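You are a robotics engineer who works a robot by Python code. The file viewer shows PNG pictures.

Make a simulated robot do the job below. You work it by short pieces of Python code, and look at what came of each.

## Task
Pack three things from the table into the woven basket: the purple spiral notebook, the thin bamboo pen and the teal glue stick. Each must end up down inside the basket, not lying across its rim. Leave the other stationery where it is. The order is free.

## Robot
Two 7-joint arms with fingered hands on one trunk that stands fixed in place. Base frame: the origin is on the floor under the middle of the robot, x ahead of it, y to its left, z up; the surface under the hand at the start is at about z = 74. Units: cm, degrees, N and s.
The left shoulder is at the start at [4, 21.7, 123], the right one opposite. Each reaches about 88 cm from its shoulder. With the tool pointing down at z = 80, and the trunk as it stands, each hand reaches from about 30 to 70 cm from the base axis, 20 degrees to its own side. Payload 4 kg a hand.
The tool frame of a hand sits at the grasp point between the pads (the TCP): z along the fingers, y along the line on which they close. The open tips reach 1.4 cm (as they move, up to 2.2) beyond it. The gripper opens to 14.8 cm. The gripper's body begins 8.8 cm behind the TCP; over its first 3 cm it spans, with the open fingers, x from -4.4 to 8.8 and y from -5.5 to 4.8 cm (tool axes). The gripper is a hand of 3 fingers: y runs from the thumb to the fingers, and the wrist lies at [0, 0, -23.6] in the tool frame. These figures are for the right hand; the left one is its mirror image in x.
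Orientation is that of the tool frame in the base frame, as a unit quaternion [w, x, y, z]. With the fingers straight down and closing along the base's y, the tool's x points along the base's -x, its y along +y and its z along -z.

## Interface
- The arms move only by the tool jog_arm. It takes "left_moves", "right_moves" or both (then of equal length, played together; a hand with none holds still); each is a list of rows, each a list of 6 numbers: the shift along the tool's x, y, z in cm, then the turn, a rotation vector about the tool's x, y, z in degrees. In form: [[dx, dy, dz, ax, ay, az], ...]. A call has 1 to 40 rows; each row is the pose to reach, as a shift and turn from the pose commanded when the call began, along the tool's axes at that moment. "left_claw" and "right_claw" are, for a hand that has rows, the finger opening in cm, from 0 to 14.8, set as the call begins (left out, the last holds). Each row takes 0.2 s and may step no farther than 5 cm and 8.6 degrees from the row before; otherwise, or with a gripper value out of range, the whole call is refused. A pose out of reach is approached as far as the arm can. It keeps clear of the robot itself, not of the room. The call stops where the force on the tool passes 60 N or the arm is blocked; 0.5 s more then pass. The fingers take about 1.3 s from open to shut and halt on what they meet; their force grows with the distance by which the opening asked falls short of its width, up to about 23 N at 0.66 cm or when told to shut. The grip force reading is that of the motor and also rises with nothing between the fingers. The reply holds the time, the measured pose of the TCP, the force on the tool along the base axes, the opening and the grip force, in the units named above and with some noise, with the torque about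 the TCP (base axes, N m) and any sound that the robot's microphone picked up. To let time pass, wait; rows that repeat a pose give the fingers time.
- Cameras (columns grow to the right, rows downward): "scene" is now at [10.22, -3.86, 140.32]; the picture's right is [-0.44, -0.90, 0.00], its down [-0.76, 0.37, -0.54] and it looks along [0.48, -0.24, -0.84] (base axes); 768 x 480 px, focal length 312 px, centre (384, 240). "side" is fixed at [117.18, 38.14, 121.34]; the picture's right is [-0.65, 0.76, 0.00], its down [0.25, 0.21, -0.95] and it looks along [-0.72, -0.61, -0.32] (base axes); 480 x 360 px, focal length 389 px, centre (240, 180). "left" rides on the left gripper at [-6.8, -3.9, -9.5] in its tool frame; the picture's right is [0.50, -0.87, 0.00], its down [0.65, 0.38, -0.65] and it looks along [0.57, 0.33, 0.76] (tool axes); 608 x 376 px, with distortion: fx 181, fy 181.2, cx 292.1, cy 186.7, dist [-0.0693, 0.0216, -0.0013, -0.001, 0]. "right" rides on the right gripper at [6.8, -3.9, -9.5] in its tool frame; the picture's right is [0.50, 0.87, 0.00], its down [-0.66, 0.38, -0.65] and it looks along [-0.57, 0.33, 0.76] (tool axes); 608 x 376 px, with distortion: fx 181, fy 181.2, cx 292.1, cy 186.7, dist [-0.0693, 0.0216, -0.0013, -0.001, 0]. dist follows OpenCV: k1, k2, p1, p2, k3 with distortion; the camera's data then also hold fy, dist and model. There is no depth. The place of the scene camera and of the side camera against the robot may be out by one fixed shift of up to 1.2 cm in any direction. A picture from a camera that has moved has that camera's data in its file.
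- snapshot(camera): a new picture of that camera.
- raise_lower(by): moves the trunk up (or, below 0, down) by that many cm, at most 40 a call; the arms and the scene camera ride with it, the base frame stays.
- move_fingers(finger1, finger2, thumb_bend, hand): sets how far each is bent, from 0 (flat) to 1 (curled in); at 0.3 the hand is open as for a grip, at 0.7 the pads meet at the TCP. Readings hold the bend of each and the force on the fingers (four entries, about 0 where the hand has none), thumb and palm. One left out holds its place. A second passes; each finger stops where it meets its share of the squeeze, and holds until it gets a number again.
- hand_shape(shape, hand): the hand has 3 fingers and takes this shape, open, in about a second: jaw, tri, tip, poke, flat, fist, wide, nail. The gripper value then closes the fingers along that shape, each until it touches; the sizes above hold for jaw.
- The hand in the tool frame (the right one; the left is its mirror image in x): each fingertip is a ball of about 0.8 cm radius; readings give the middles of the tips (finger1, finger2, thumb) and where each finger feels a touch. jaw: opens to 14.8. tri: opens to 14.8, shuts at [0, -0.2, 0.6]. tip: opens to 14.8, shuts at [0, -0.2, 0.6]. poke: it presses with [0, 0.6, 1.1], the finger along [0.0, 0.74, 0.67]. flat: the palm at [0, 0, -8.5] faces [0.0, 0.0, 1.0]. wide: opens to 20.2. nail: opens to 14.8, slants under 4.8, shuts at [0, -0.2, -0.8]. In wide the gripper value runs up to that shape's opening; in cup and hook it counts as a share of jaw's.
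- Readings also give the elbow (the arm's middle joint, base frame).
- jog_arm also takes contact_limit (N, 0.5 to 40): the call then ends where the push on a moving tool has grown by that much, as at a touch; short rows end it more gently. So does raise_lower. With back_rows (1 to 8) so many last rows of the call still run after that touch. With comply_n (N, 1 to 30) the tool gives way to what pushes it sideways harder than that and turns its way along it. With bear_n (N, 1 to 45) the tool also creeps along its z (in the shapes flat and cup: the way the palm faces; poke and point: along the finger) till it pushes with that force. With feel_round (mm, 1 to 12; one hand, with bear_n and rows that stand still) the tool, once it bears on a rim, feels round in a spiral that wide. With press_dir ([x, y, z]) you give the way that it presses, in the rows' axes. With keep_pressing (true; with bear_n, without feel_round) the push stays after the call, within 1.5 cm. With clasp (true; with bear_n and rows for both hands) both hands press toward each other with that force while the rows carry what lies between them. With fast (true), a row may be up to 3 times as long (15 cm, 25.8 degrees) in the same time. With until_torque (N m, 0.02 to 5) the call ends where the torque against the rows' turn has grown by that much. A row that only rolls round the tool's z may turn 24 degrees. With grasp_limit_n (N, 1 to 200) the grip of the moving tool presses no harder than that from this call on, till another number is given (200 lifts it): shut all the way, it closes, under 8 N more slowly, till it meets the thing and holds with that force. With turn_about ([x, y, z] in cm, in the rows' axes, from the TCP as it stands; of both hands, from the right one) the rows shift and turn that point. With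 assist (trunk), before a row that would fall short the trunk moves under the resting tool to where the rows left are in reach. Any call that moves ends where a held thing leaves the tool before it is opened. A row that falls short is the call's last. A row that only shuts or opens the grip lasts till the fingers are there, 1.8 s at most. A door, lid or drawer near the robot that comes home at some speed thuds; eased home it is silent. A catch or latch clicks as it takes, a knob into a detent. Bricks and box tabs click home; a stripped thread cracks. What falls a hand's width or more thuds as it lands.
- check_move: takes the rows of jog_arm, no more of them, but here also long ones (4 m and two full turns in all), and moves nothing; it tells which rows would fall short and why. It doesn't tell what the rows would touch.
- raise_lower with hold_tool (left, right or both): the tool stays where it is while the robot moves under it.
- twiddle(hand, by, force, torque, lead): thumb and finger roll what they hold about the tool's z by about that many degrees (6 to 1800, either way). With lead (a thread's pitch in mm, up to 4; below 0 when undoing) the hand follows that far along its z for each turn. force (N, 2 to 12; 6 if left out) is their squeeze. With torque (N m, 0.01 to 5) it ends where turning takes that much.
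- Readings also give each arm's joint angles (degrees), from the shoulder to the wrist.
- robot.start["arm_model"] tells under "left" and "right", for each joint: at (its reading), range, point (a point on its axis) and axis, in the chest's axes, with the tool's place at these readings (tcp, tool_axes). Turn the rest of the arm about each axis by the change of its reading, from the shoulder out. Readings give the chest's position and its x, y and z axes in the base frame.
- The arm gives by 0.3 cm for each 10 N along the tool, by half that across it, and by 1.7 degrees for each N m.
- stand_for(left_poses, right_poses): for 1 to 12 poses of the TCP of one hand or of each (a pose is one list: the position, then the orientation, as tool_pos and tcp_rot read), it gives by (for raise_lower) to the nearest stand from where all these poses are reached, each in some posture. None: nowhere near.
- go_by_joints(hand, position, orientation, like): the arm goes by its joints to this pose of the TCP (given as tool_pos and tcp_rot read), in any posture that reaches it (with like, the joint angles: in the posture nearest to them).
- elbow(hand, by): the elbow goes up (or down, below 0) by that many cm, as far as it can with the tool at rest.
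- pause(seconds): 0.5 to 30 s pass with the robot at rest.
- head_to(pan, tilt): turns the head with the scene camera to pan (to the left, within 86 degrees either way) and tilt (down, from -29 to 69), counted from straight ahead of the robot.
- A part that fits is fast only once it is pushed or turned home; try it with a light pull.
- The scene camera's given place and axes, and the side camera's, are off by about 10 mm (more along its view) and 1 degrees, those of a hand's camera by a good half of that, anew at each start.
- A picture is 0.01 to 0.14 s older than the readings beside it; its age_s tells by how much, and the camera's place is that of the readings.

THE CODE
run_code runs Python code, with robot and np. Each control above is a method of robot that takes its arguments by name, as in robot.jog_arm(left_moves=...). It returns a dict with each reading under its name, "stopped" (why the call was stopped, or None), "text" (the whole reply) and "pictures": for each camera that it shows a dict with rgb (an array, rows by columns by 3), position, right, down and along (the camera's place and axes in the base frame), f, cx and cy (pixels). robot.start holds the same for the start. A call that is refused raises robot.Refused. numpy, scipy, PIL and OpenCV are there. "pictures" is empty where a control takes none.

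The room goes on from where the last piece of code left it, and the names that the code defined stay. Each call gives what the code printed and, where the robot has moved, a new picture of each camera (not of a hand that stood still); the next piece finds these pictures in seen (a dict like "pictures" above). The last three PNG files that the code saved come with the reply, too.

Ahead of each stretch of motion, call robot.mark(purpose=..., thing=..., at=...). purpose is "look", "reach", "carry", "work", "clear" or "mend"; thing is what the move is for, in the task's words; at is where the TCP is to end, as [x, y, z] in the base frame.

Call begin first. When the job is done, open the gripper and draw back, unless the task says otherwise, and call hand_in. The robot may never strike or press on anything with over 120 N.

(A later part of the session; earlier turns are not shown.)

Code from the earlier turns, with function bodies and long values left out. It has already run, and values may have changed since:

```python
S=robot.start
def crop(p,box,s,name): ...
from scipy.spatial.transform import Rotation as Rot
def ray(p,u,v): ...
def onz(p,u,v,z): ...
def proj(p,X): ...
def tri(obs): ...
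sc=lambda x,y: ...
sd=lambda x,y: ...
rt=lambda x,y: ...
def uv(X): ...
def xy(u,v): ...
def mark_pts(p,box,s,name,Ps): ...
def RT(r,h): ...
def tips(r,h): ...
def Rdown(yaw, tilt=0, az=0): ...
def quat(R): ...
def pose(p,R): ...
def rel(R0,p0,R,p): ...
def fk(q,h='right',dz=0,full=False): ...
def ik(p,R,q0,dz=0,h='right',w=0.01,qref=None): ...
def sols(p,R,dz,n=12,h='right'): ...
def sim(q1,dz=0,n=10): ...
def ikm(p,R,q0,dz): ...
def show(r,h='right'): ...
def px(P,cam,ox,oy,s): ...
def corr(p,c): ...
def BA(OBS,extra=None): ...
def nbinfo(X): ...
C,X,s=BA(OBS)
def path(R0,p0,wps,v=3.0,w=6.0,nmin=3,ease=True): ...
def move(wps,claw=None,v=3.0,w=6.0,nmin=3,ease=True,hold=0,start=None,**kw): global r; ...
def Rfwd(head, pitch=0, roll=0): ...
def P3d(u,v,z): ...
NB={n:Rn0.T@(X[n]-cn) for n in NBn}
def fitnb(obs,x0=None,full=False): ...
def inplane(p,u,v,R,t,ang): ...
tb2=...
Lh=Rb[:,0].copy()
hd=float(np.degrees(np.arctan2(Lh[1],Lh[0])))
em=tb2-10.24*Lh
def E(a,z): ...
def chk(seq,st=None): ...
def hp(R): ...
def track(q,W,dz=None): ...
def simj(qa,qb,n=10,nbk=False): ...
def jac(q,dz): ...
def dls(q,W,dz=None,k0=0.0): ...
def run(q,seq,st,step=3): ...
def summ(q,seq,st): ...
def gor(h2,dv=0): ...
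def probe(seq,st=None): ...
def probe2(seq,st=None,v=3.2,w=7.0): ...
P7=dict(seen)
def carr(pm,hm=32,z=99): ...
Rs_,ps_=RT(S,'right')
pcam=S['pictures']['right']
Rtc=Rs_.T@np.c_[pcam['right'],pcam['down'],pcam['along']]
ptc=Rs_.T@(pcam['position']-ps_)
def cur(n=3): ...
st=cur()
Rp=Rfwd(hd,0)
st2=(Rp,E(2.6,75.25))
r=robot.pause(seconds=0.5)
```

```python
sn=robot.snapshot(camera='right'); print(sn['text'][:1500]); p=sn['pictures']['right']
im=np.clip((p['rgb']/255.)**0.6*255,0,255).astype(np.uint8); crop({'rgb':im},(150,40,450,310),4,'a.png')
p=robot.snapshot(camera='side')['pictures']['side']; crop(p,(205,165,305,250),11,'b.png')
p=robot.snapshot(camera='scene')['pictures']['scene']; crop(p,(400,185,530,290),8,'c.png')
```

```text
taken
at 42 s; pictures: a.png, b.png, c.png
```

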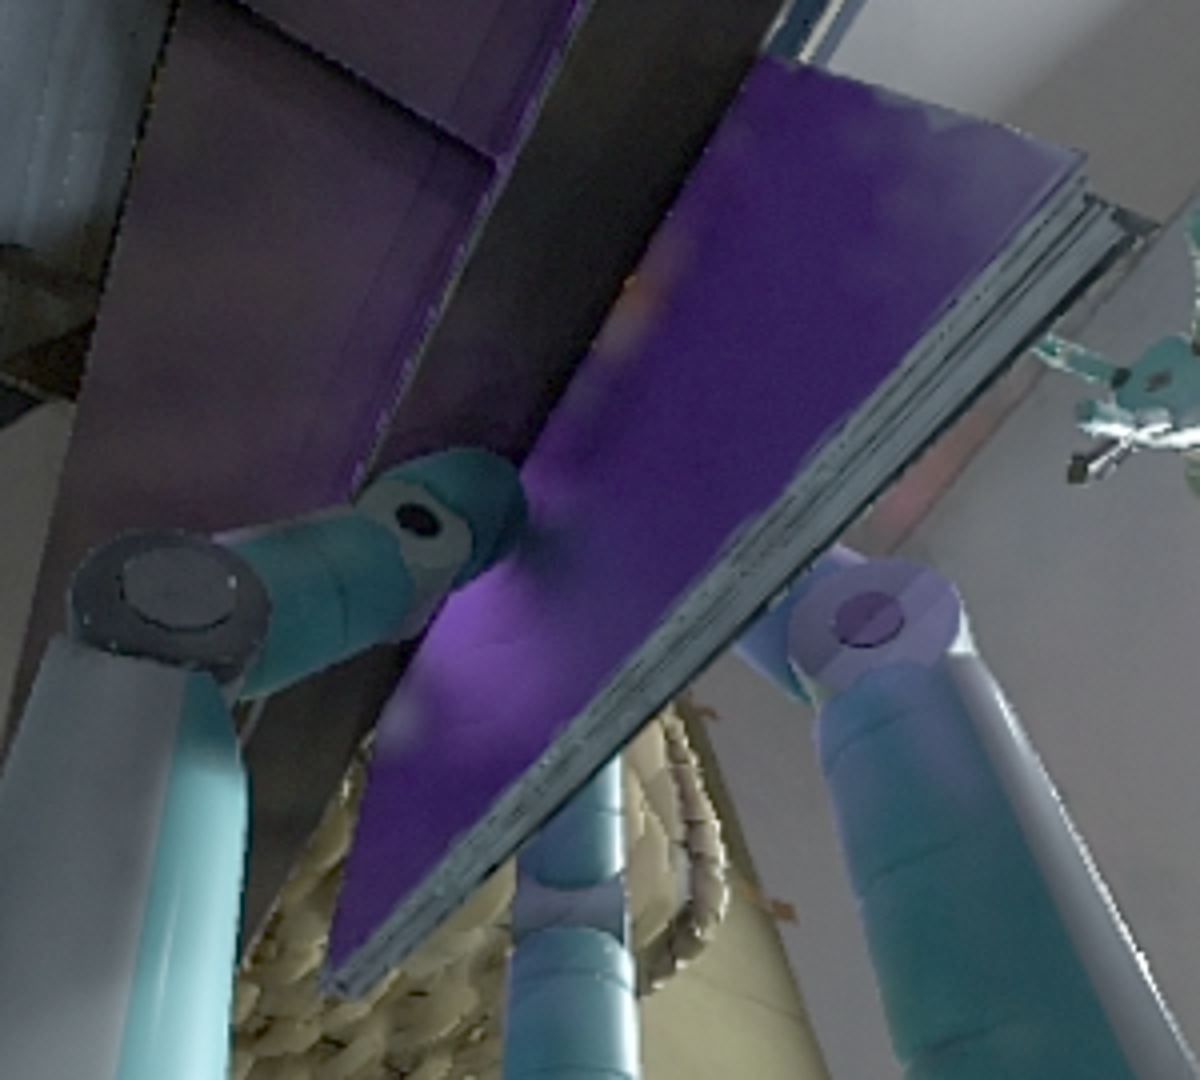

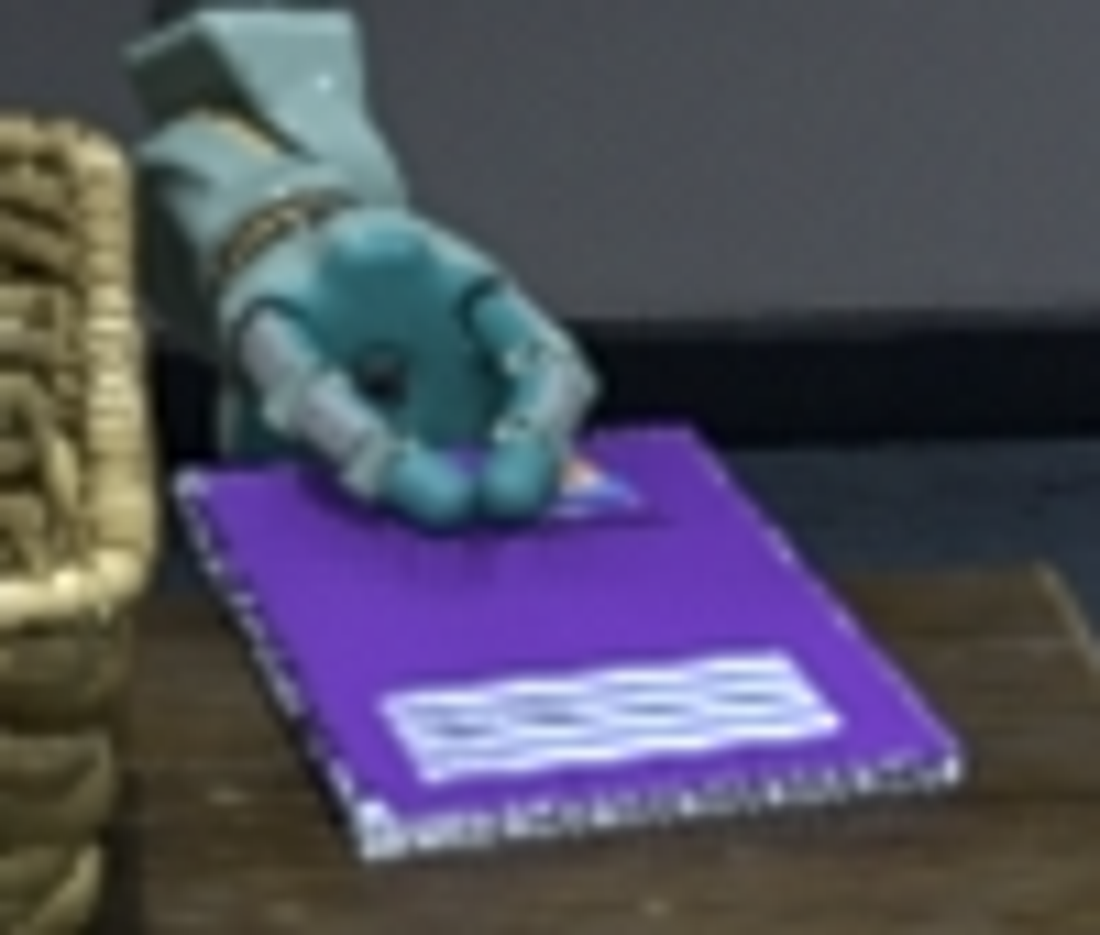

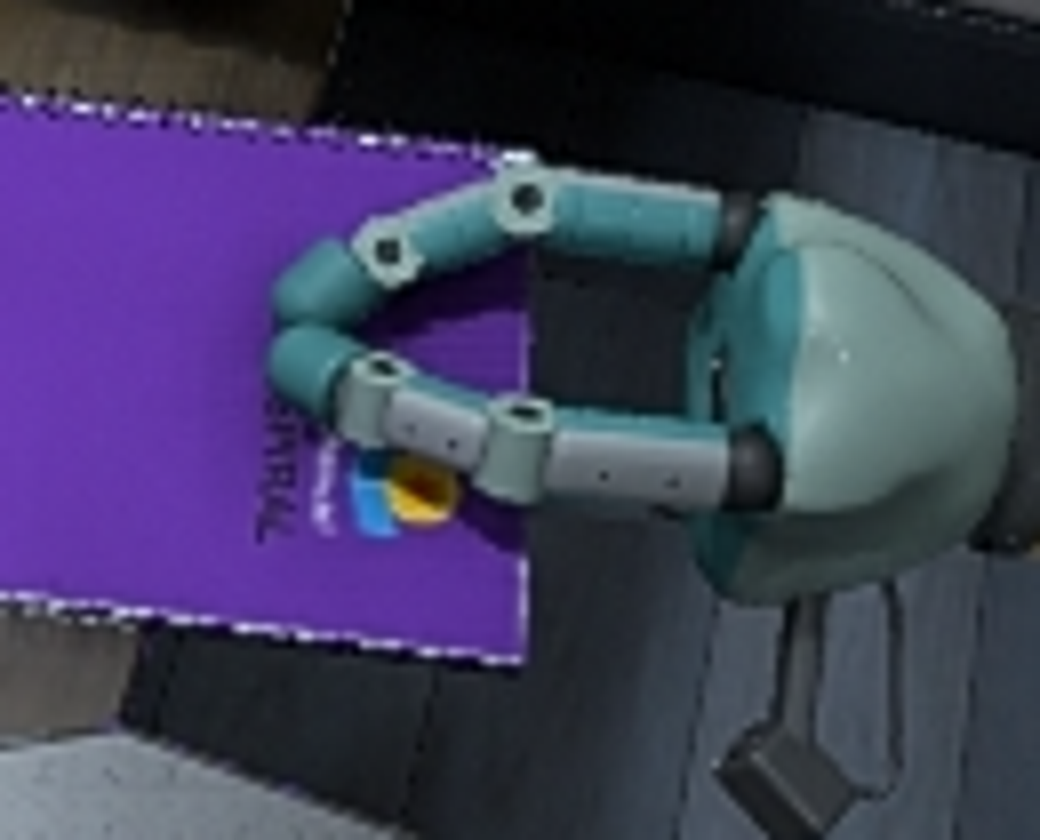

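```python
r=robot.move_fingers(thumb_bend=0.8,hand='right'); show(r); print(r['text'][-300:])
```

```text
stopped: None t 43.3
  tool_pos [36.08, -28.03, 74.95]
  tcp_rot [0.211, 0.21, 0.676, 0.675]
  contact_force [-0.7, 0.5, 0.7]
  ft_torque [-0.01, 0.03, 0.0]
  finger_gap 0.4
  finger_force 7.1
  shape fingers
  bend [0.71, 0.71, 0.67]
  finger forces [0.1, 0.0, 0.1, 0.0, 14.0, 0.1]
  fingertips [[0.59, 0.19, 0.43], [-0.44, 0.16, 0.5], [-0.02, -1.55, 0.72]]
  joint angles [52.9, 74.3, -120.5, 101.2, 28.4, 69.3, -18.4]
  elbow [13.1, -56.14, 99.76]
  chest [0.39, -0.11, 108.67] [('right_touch', [None, None, [0.01, -1.25, 0.7]])]
5, 0.7]]
right_joint angles: [52.9, 74.3, -120.5, 101.2, 28.4, 69.3, -18.4]
right_elbow: [13.1, -56.14, 99.76]
trunk travel left (down, up): [-25.7, 24.9]
chest position: [0.39, -0.11, 108.67]
chest axes: [[1.0, 0.0, -0.0036], [0.0, 1.0, 0.0015], [0.0036, -0.0015, 1.0]]
head pan, tilt: [-26.3, 57.2]
at 43 s; pictures: scene, right, side
```

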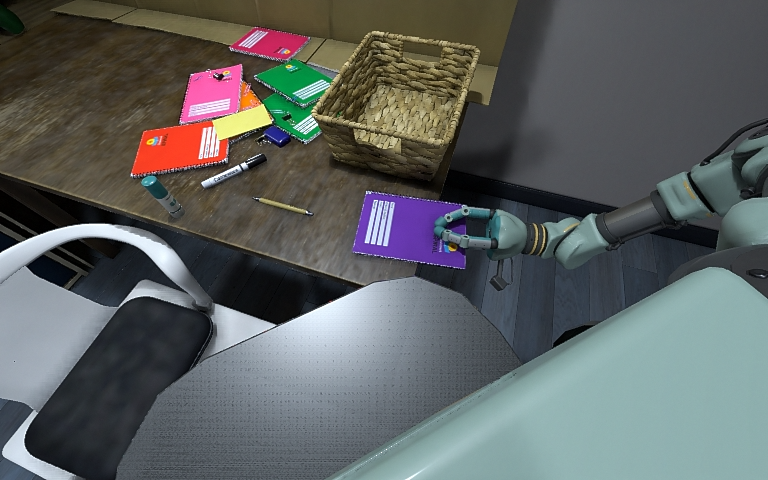

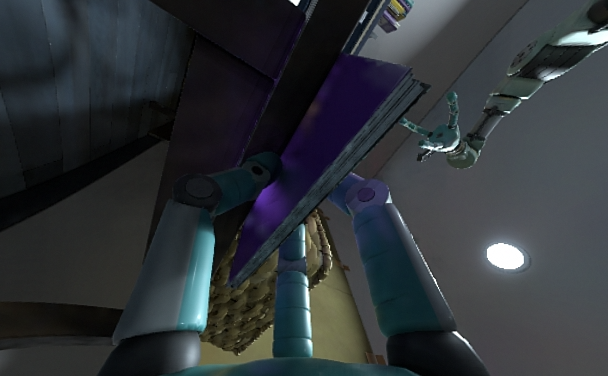

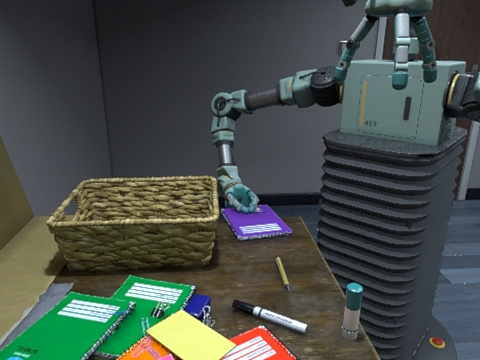

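```python
robot.mark(purpose='carry',thing='purple spiral notebook',at=[float(a) for a in P3d(13.8,41,82.3)])
st=cur()
pl=E(5.4,82)
move([(E(4.3,77),Rp),(pl,Rp)],v=1.3,start=st)
```

```text
9 rows
stopped: None t 45.7
  tool_pos [36.64, -27.03, 81.79]
  tcp_rot [0.214, 0.214, 0.676, 0.672]
  contact_force [-0.6, -0.2, -1.2]
  ft_torque [-0.07, 0.03, 0.03]
  finger_gap 0.4
  finger_force 7.8
  shape fingers
  bend [0.71, 0.71, 0.67]
  finger forces [0.0, 0.0, 0.0, 0.0, 15.4, 0.0]
  fingertips [[0.59, 0.19, 0.43], [-0.44, 0.16, 0.5], [-0.02, -1.55, 0.72]]
  joint angles [60.0, 82.9, -117.4, 114.2, 30.6, 55.9, -9.8]
  elbow [9.48, -57.54, 103.86]
  chest [0.39, -0.11, 108.67] [('right_touch', [None, None, [0.03, -1.12, 0.75]])]
at 46 s; pictures: scene, right, side
```

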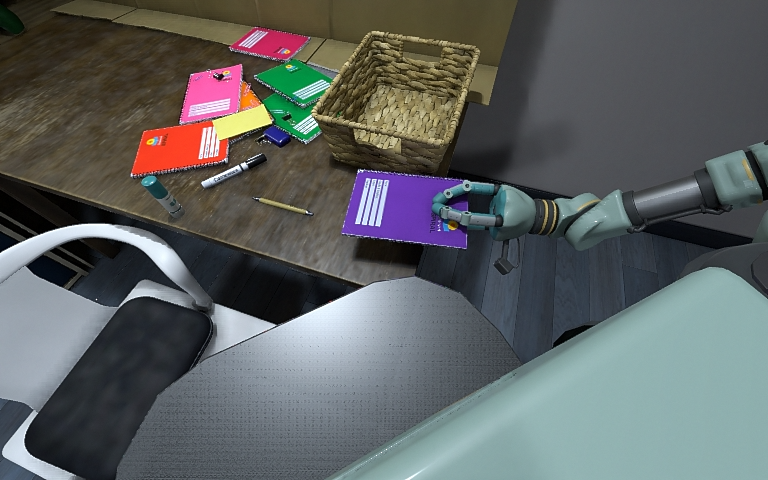

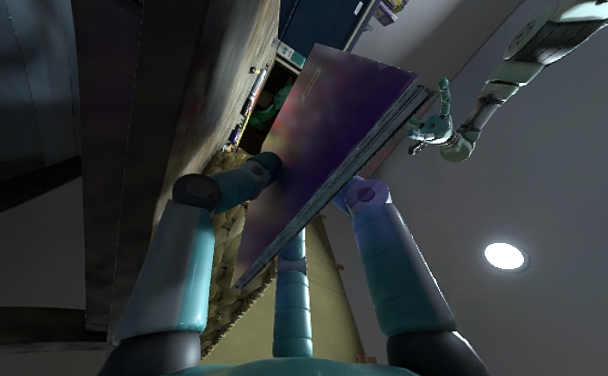

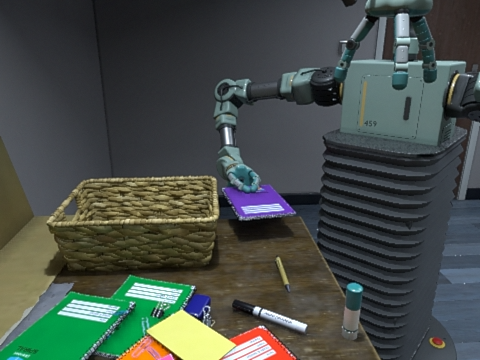

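```python
P8=dict(seen); R8=r
crop(P8['scene'],(330,155,490,265),7,'a.png')
crop(P8['side'],(210,165,310,240),11,'b.png')
crop(P7['scene'],(300,20,490,190),6,'c.png')
```

```text
at 46 s; pictures: a.png, b.png, c.png
```

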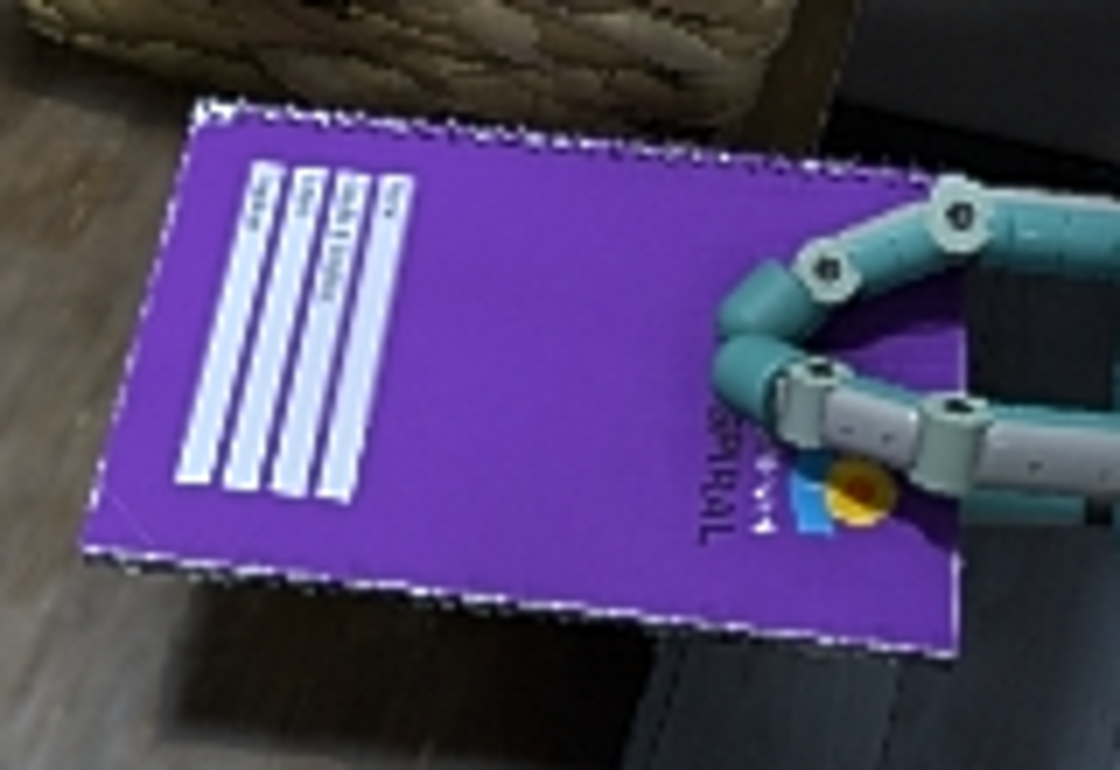

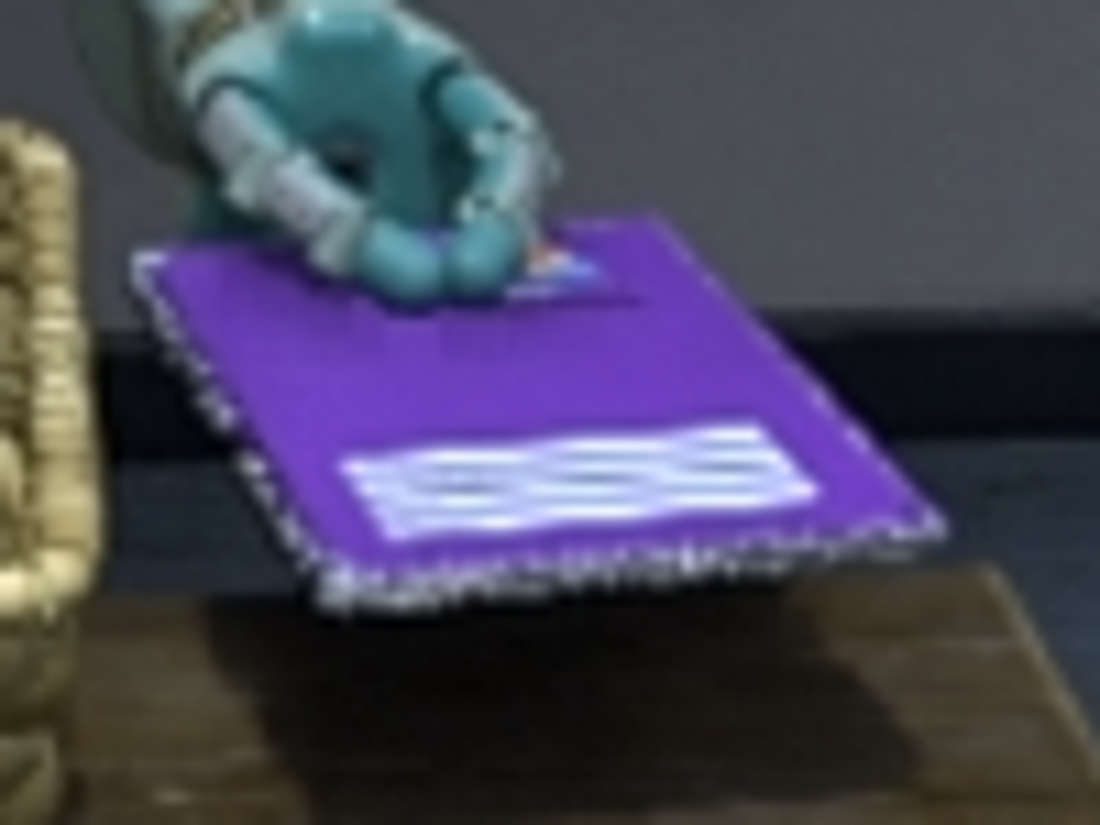

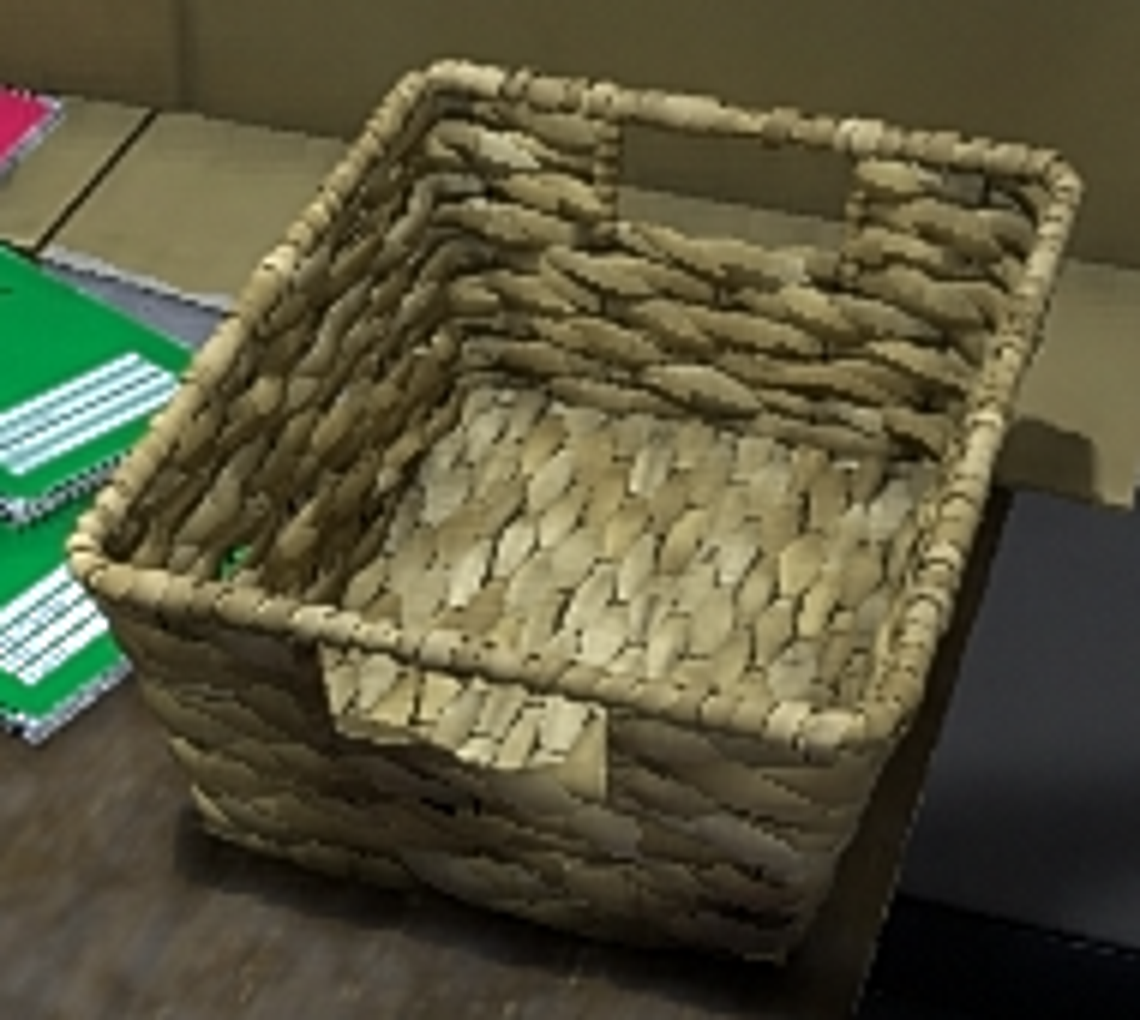

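```python
f_sc=px(P8,'scene',330,155,7); f_sd=px(P8,'side',210,165,11); g_sc=px(P7,'scene',300,20,6)
Rb3,tb3=fitnb([('logo',f_sc(860,490)),('nl',f_sc(82,546)),('nr',f_sc(958,652)),('fl',f_sc(197,100)),('lab1',f_sc(175,483)),('lab2',f_sc(253,162)),('lab3',f_sc(416,178)),
 ('nr',f_sd(655,212)),('fr',f_sd(132,255)),('fl',f_sd(325,580)),('nl',f_sd(940,518)),('lab1',f_sd(822,493)),('lab2',f_sd(388,541)),('lab3',f_sd(338,460))],np.r_[tb2+[.6,1,6.5],55,0,0],full=True)
st=cur(); print(st[1],hp(st[0]))
NT={n:st[0].T@(tb3+Rb3@NB[n]-st[1]) for n in ['nr','fr','fl','nl']}; print(NT)
pc=corr(P7['scene'],C['scene'])
for q,z in [((463,388),74.6),((935,478),74.6),((345,595),74.6),((85,555),86.7),((900,720),86.7),((1062,172),86.5),((445,75),86.5)]:
    _,_,u,v=g_sc(*q); print(z,uv(onz(pc,u,v,z)))
qn=np.array(r['right_joint angles'])
def carr(pm,hm=32,z=97.5):
    return [([38.8,-27.3,92],Rfwd(50,3)),([48,-28.5,z-.5],Rfwd(hm,pm)),([59,-31.5,z+.5],Rfwd(-5,(pm+30)/2)),(P3d(13.8,41.5,z),Rfwd(-45,30))]
fin=[(P3d(13.8,42,88),Rfwd(-45,40)),(P3d(13.8,41,82.3),Rfwd(-45,45))]
for pm in (12,14,16,18,20,22,24,26): print(pm,summ(qn,carr(pm)+fin,st))
rows,W=path(*st,carr(19),v=2.5,w=5.5)
for p,R in W:
    Q=np.array([p+R@(x+[0,-.75,0]) for x in NT.values()]); i=Q[:,2].argmin(); print(p.round(),hp(R),'low',Q[i][2].round(1),[uv(x).round() for x in Q[2:]])
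```

```text
nb fit [ 39.96 -22.32  81.42  54.62   0.65  -0.68] uv [ 4.48 13.71] rms 0.26597290898498743
[ 36.64 -27.02  81.79] (55, 0, 0)
{'nr': array([ 7.25, -0.34, -4.36]), 'fr': array([-7.23, -0.2 , -4.6 ]), 'fl': array([-7.23, -0.37, 16.04]), 'nl': array([ 7.18, -0.5 , 15.95])}
74.6 [25.22 56.68]
74.6 [ 3.45 56.59]
74.6 [25.03 41.22]
86.7 [26.85 25.56]
86.7 [ 0.58 25.89]
86.5 [ 1.22 58.88]
86.5 [26.43 58.86]
12 (array([  5.,  96., -35., 118., 107.,  38., -29.]), np.float64(22.3), 9, 48)
14 (array([ -2., 103., -18., 115., 106.,   7.,   2.]), np.float64(21.8), 5, 48)
16 (array([  51.,   27.,  -38.,   87.,   49., -125.,  110.]), np.float64(3.3), 0, 48)
18 (array([ 36.,  50., -64.,  80., 130.,  43., -49.]), np.float64(13.5), 2, 48)
20 (array([  99.,   34., -124.,   87.,   77.,  -86.,  139.]), np.float64(0.1), 4, 39)
22 (array([  95.,   35., -117.,   87.,   76.,  -91.,  137.]), np.float64(0.0), 4, 28)
24 (array([  87.,   38., -103.,   87.,   73., -100.,  135.]), np.float64(0.0), 0, 14)
26 (array([  74.,   38.,  -82.,   87.,   69., -110.,  130.]), np.float64(0.0), 1, 13)
[ 37. -27.  83.] (55, 0, 0) low 81.2 [array([16., 19.]), array([13.,  5.])]
[ 37. -27.  84.] (54, 1, 0) low 82.7 [array([16., 19.]), array([14.,  5.])]
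[ 37. -27.  86.] (53, 1, 0) low 84.8 [array([16., 20.]), array([14.,  6.])]
[ 38. -27.  89.] (52, 2, 0) low 87.1 [array([16., 21.]), array([14.,  6.])]
[ 38. -27.  91.] (51, 3, 0) low 89.0 [array([16., 22.]), array([15.,  7.])]
[ 39. -27.  93.] (49, 4, 0) low 90.1 [array([17., 23.]), array([16.,  9.])]
[ 41. -28.  94.] (45, 8, 1) low 90.7 [array([17., 25.]), array([17., 11.])]
[ 43. -28.  95.] (41, 11, 1) low 91.0 [array([18., 28.]), array([19., 14.])]
[ 46. -28.  96.] (37, 15, 0) low 91.1 [array([18., 31.]), array([20., 17.])]
[ 48. -28.  97.] (33, 19, 0) low 90.7 [array([19., 34.]), array([22., 20.])]
[ 50. -29.  97.] (27, 20, 0) low 90.7 [array([19., 36.]), array([23., 23.])]
[ 51. -29.  97.] (22, 20, 0) low 90.7 [array([18., 39.]), array([24., 26.])]
[ 53. -30.  98.] (17, 21, 0) low 90.7 [array([18., 41.]), array([25., 29.])]
[ 55. -30.  98.] (12, 22, 0) low 90.7 [array([17., 43.]), array([25., 31.])]
[ 56. -31.  98.] (6, 23, 0) low 90.6 [array([17., 46.]), array([26., 34.])]
[ 58. -31.  98.] (1, 24, 0) low 90.5 [array([16., 47.]), array([26., 37.])]
[ 59. -31.  98.] (-4, 24, 0) low 90.3 [array([15., 49.]), array([26., 39.])]
[ 60. -32.  98.] (-10, 25, 0) low 90.1 [array([14., 50.]), array([26., 42.])]
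[ 61. -32.  98.] (-15, 26, 0) low 89.9 [array([13., 52.]), array([26., 44.])]
[ 62. -33.  98.] (-20, 27, 0) low 89.7 [array([12., 53.]), array([25., 46.])]
[ 63. -33.  98.] (-25, 27, 0) low 89.5 [array([11., 53.]), array([24., 48.])]
[ 64. -34.  98.] (-31, 28, 0) low 89.2 [array([10., 54.]), array([24., 50.])]
[ 65. -34.  98.] (-36, 29, 0) low 89.0 [array([ 9., 54.]), array([23., 52.])]
[ 66. -35.  98.] (-41, 29, 0) low 88.7 [array([ 8., 55.]), array([22., 54.])]
[ 66. -35.  98.] (-44, 30, 0) low 88.5 [array([ 7., 55.]), array([21., 54.])]
[ 66. -35.  98.] (-45, 30, 0) low 88.4 [array([ 7., 55.]), array([21., 55.])]
at 46 s; pictures: none, as the robot has not moved
```

```python
def carr(pm,hm=32,z=100):
    return [([38.6,-27.2,93],Rfwd(51,3)),([48,-28.5,z],Rfwd(hm,pm)),([59,-31.5,z+.5],Rfwd(-5,(pm+32)/2)),(P3d(13.8,41.5,z-1),Rfwd(-45,32))]
after=fin+[(P3d(13.8,37,96),Rfwd(-45,60)),([60,-22,95],Rdown(-45,10,-45)),([55.9,-2.5,85],Rdown(-45)),([55.9,-2.5,74.5],Rdown(-45))]
for pm in (14,17,20,23,26,29):
    rows,W=path(*st,carr(pm),v=2.5,w=5.5); o=dls(qn,W); Q=np.array([a for a,_ in o])
    print(pm,len(rows),Q[-1].round(),round(max(e for _,e in o),1),abs(np.diff(Q,axis=0)).max().round(),'|',robot.check_move(right_moves=rows+[rel(*st,R,p) for p,R in after])['text'].split('\n')[0][:150])
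```

```text
14 27 [ 119.   31. -133.   95.   84.  -95.  143.] 0.0 36.0 | every row is in reach
17 27 [ 106.   38. -110.   95.   82. -113.  141.] 0.0 16.0 | every row is in reach
20 27 [  83.   38.  -73.   95.   75. -134.  134.] 0.0 14.0 | every row is in reach
23 27 [  66.   30.  -45.   95.   62. -144.  121.] 0.0 31.0 | every row is in reach
26 28 [-62. 145.  52.  98.  82. -98. 142.] 0.9 36.0 | every row is in reach
29 28 [-62. 145.  52.  98.  83. -98. 142.] 1.0 34.0 | every row is in reach
at 46 s; pictures: scene, side
```

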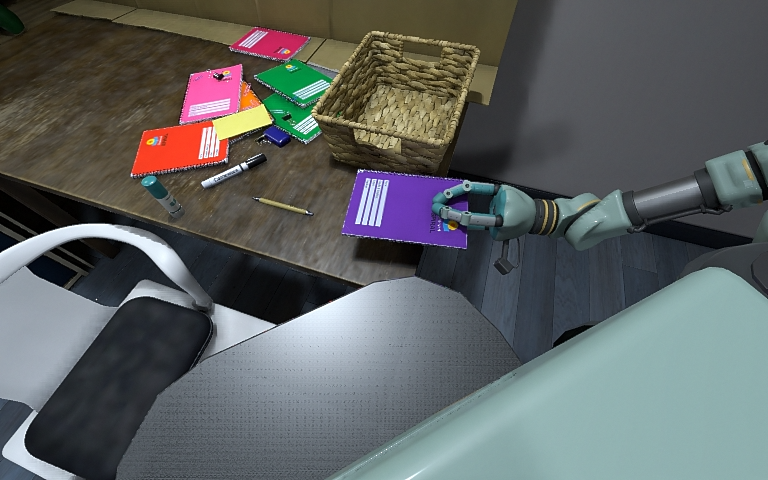

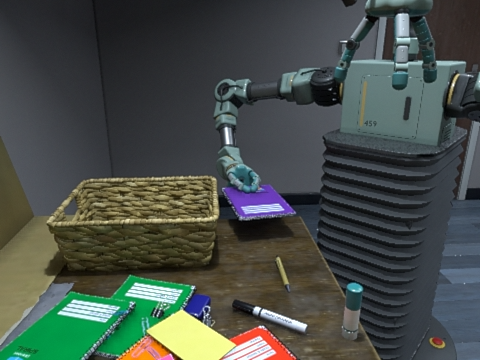

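```python
rows,W=path(*st,carr(18),v=2.5,w=5.5)
r=robot.jog_arm(right_moves=rows); show(r); print(r['text'][-300:])
```

```text
stopped: None t 52.0
  tool_pos [66.25, -35.32, 98.96]
  tcp_rot [0.443, 0.81, 0.335, 0.186]
  contact_force [0.6, -0.6, -0.9]
  ft_torque [0.01, 0.05, 0.03]
  finger_gap 0.39
  finger_force 7.6
  shape fingers
  bend [0.71, 0.71, 0.67]
  finger forces [0.0, 0.0, 0.1, 0.0, 14.6, 0.1]
  fingertips [[0.59, 0.19, 0.43], [-0.44, 0.16, 0.5], [-0.02, -1.55, 0.72]]
  joint angles [92.5, 40.1, -87.8, 96.7, 79.5, -126.9, 138.5]
  elbow [33.88, -42.82, 110.16]
  chest [0.52, -0.0, 108.67] [('right_touch', [None, None, [0.08, -1.07, 0.69]])]
9, 138.5]
right_elbow: [33.88, -42.82, 110.16]
right joints allow a turn about the tool's z of: [140.0, -310.0]
trunk travel left (down, up): [-25.7, 24.9]
chest position: [0.52, -0.0, 108.67]
chest axes: [[1.0, 0.0, -0.0051], [0.0, 1.0, 0.0007], [0.0051, -0.0007, 1.0]]
head pan, tilt: [-26.3, 57.2]
at 52 s; pictures: scene, right, side
```

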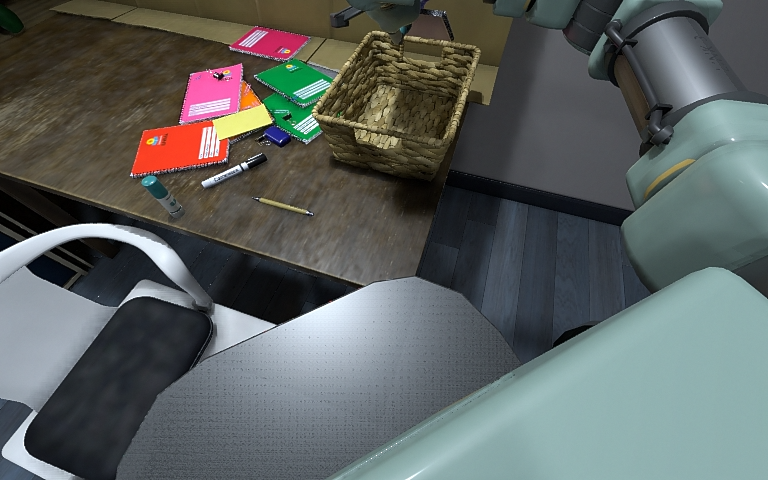

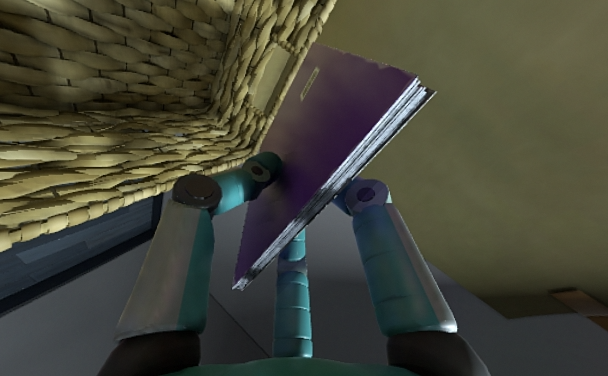

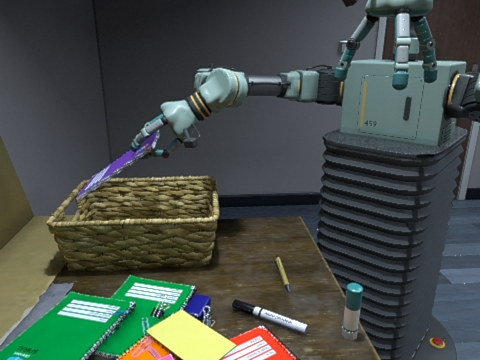

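```python
st=cur(); print(st[1],uv(st[1]),hp(st[0]))
a1=(P3d(13.9,43.2,88.2),Rfwd(-45,42))
move([(P3d(13.9,42.4,93),Rfwd(-45,38)),a1],v=2.2,w=4,start=st)
if not r['stopped']:
    move([(P3d(13.9,43.3,86.2),Rfwd(-45,42.5)),(P3d(13.9,42.2,84.7),Rfwd(-45,44.5)),(P3d(13.9,41.3,83.15),Rfwd(-45,46))],v=.5,w=2,ease=False,start=(a1[1],a1[0]),contact_limit=5)
print(uv(r['right_tool_pos']))
```

```text
[ 66.2  -35.5   98.84] [13.72 41.58] (-45, 32, 0)
8 rows
stopped: None t 54.1
  tool_pos [67.62, -36.44, 88.32]
  tcp_rot [0.376, 0.845, 0.347, 0.156]
  contact_force [-0.5, -0.3, -1.5]
  ft_torque [0.0, 0.05, 0.01]
  finger_gap 0.39
  finger_force 7.4
  shape fingers
  bend [0.71, 0.71, 0.67]
  finger forces [0.0, 0.0, 0.0, 0.0, 14.4, 0.0]
  fingertips [[0.59, 0.19, 0.43], [-0.44, 0.16, 0.5], [-0.02, -1.55, 0.72]]
  joint angles [83.1, 39.5, -86.5, 87.8, 73.1, -111.8, 129.7]
  elbow [33.7, -42.8, 105.08]
  chest [0.52, -0.01, 108.67] [('right_touch', [None, None, [0.01, -1.06, 0.69]])]
12 rows
stopped: None t 57.7
  tool_pos [66.21, -35.11, 83.39]
  tcp_rot [0.349, 0.856, 0.352, 0.144]
  contact_force [-0.1, 1.3, 1.3]
  ft_torque [-0.17, -0.18, -0.02]
  finger_gap 0.63
  finger_force 8.5
  shape fingers
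  bend [0.71, 0.72, 0.66]
  finger forces [0.0, 0.0, 0.0, 0.1, 16.4, 0.0]
  fingertips [[0.65, 0.09, 0.45], [-0.42, 0.09, 0.55], [0.0, -1.85, 0.76]]
  joint angles [80.5, 39.1, -88.9, 88.2, 73.2, -108.6, 131.9]
  elbow [34.01, -42.42, 103.6]
  chest [0.52, -0.06, 108.27] [('right_touch', [None, None, [0.08, -1.45, 0.65]])]
[14.   41.31]
at 58 s; pictures: scene, right, side
```

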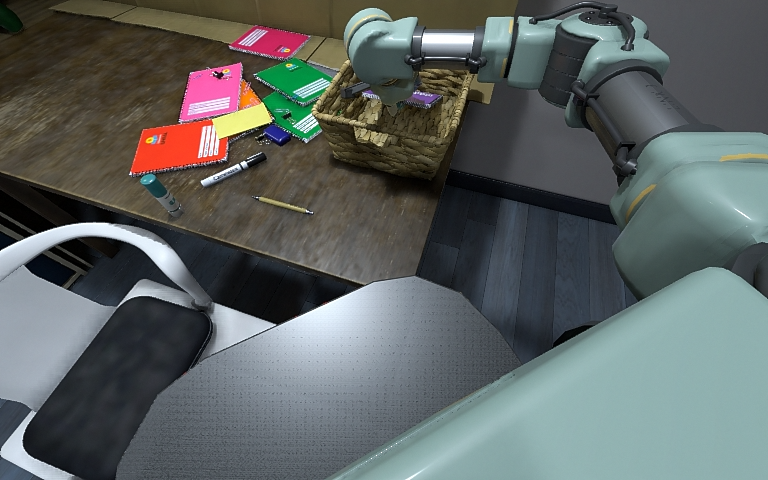

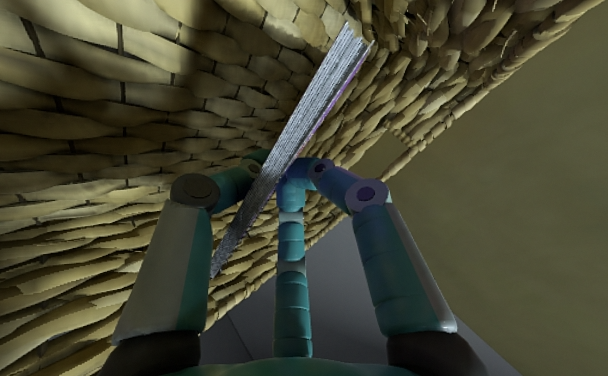

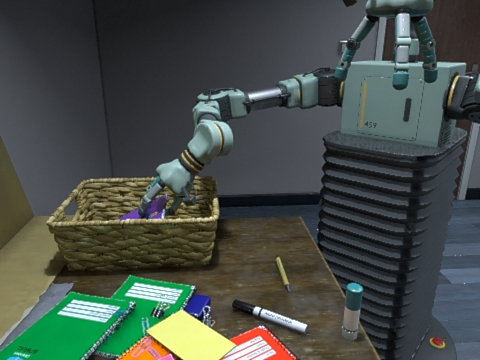

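```python
st=cur(); print(st[1],uv(st[1]),hp(st[0]))
e=(P3d(13.9,41.0,82.7),Rfwd(-45,48))
try:
    move([e],claw=17.5,nmin=8,hold=1,start=st)
except robot.Refused as ex:
    print('refused',ex)
print([(x[2].round(1),uv(x)) for x in tips(r,'right')])
```

```text
[ 66.11 -35.24  83.4 ] [13.83 41.33] (-45, 46, 0)
9 rows
stopped: None t 59.6
  tool_pos [66.08, -34.87, 82.54]
  tcp_rot [0.331, 0.863, 0.356, 0.134]
  contact_force [0.3, 0.6, 0.3]
  ft_torque [0.0, -0.03, -0.02]
  finger_gap 17.28
  finger_force 0.1
  shape wide
  bend [0.19, 0.19, 0.1]
  finger forces [0.1, 0.1, 0.0, 0.0, 0.0, 0.0]
  fingertips [[8.23, 4.69, -0.2], [-8.2, 4.68, -0.19], [-0.02, -9.62, -0.26]]
  joint angles [80.1, 38.8, -88.4, 86.9, 74.9, -107.6, 130.3]
  elbow [33.87, -42.12, 103.27]
  chest [0.55, -0.09, 108.27] []
[(np.float64(85.8), array([22.31, 44.44])), (np.float64(85.8), array([ 5.88, 44.37])), (np.float64(76.3), array([14.06, 33.71]))]
at 60 s; pictures: scene, right, side
```

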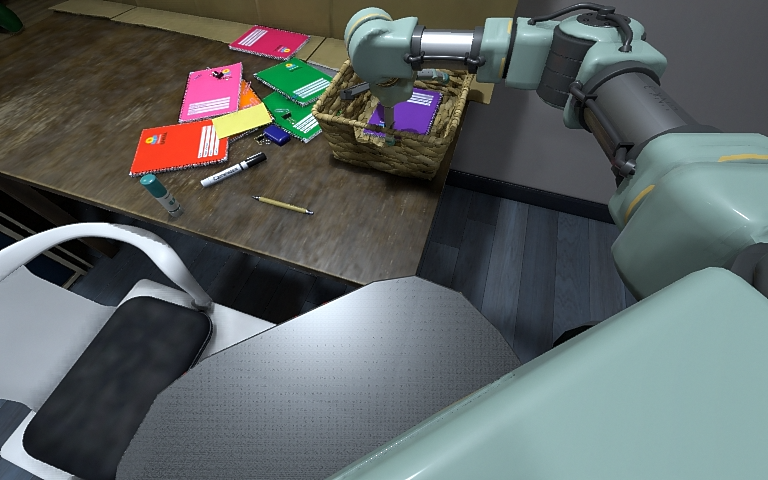

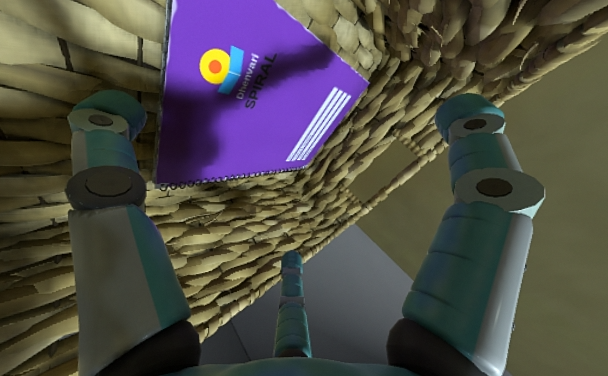

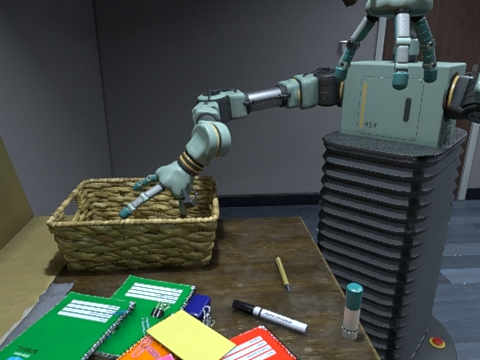

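```python
P9=dict(seen); R9=r
crop(P9['right'],(140,0,400,210),5,'a.png')
crop(P9['scene'],(340,60,480,170),8,'b.png')
crop(P9['scene'],(125,160,325,230),7,'c.png')
```

```text
at 60 s; pictures: a.png, b.png, c.png
```

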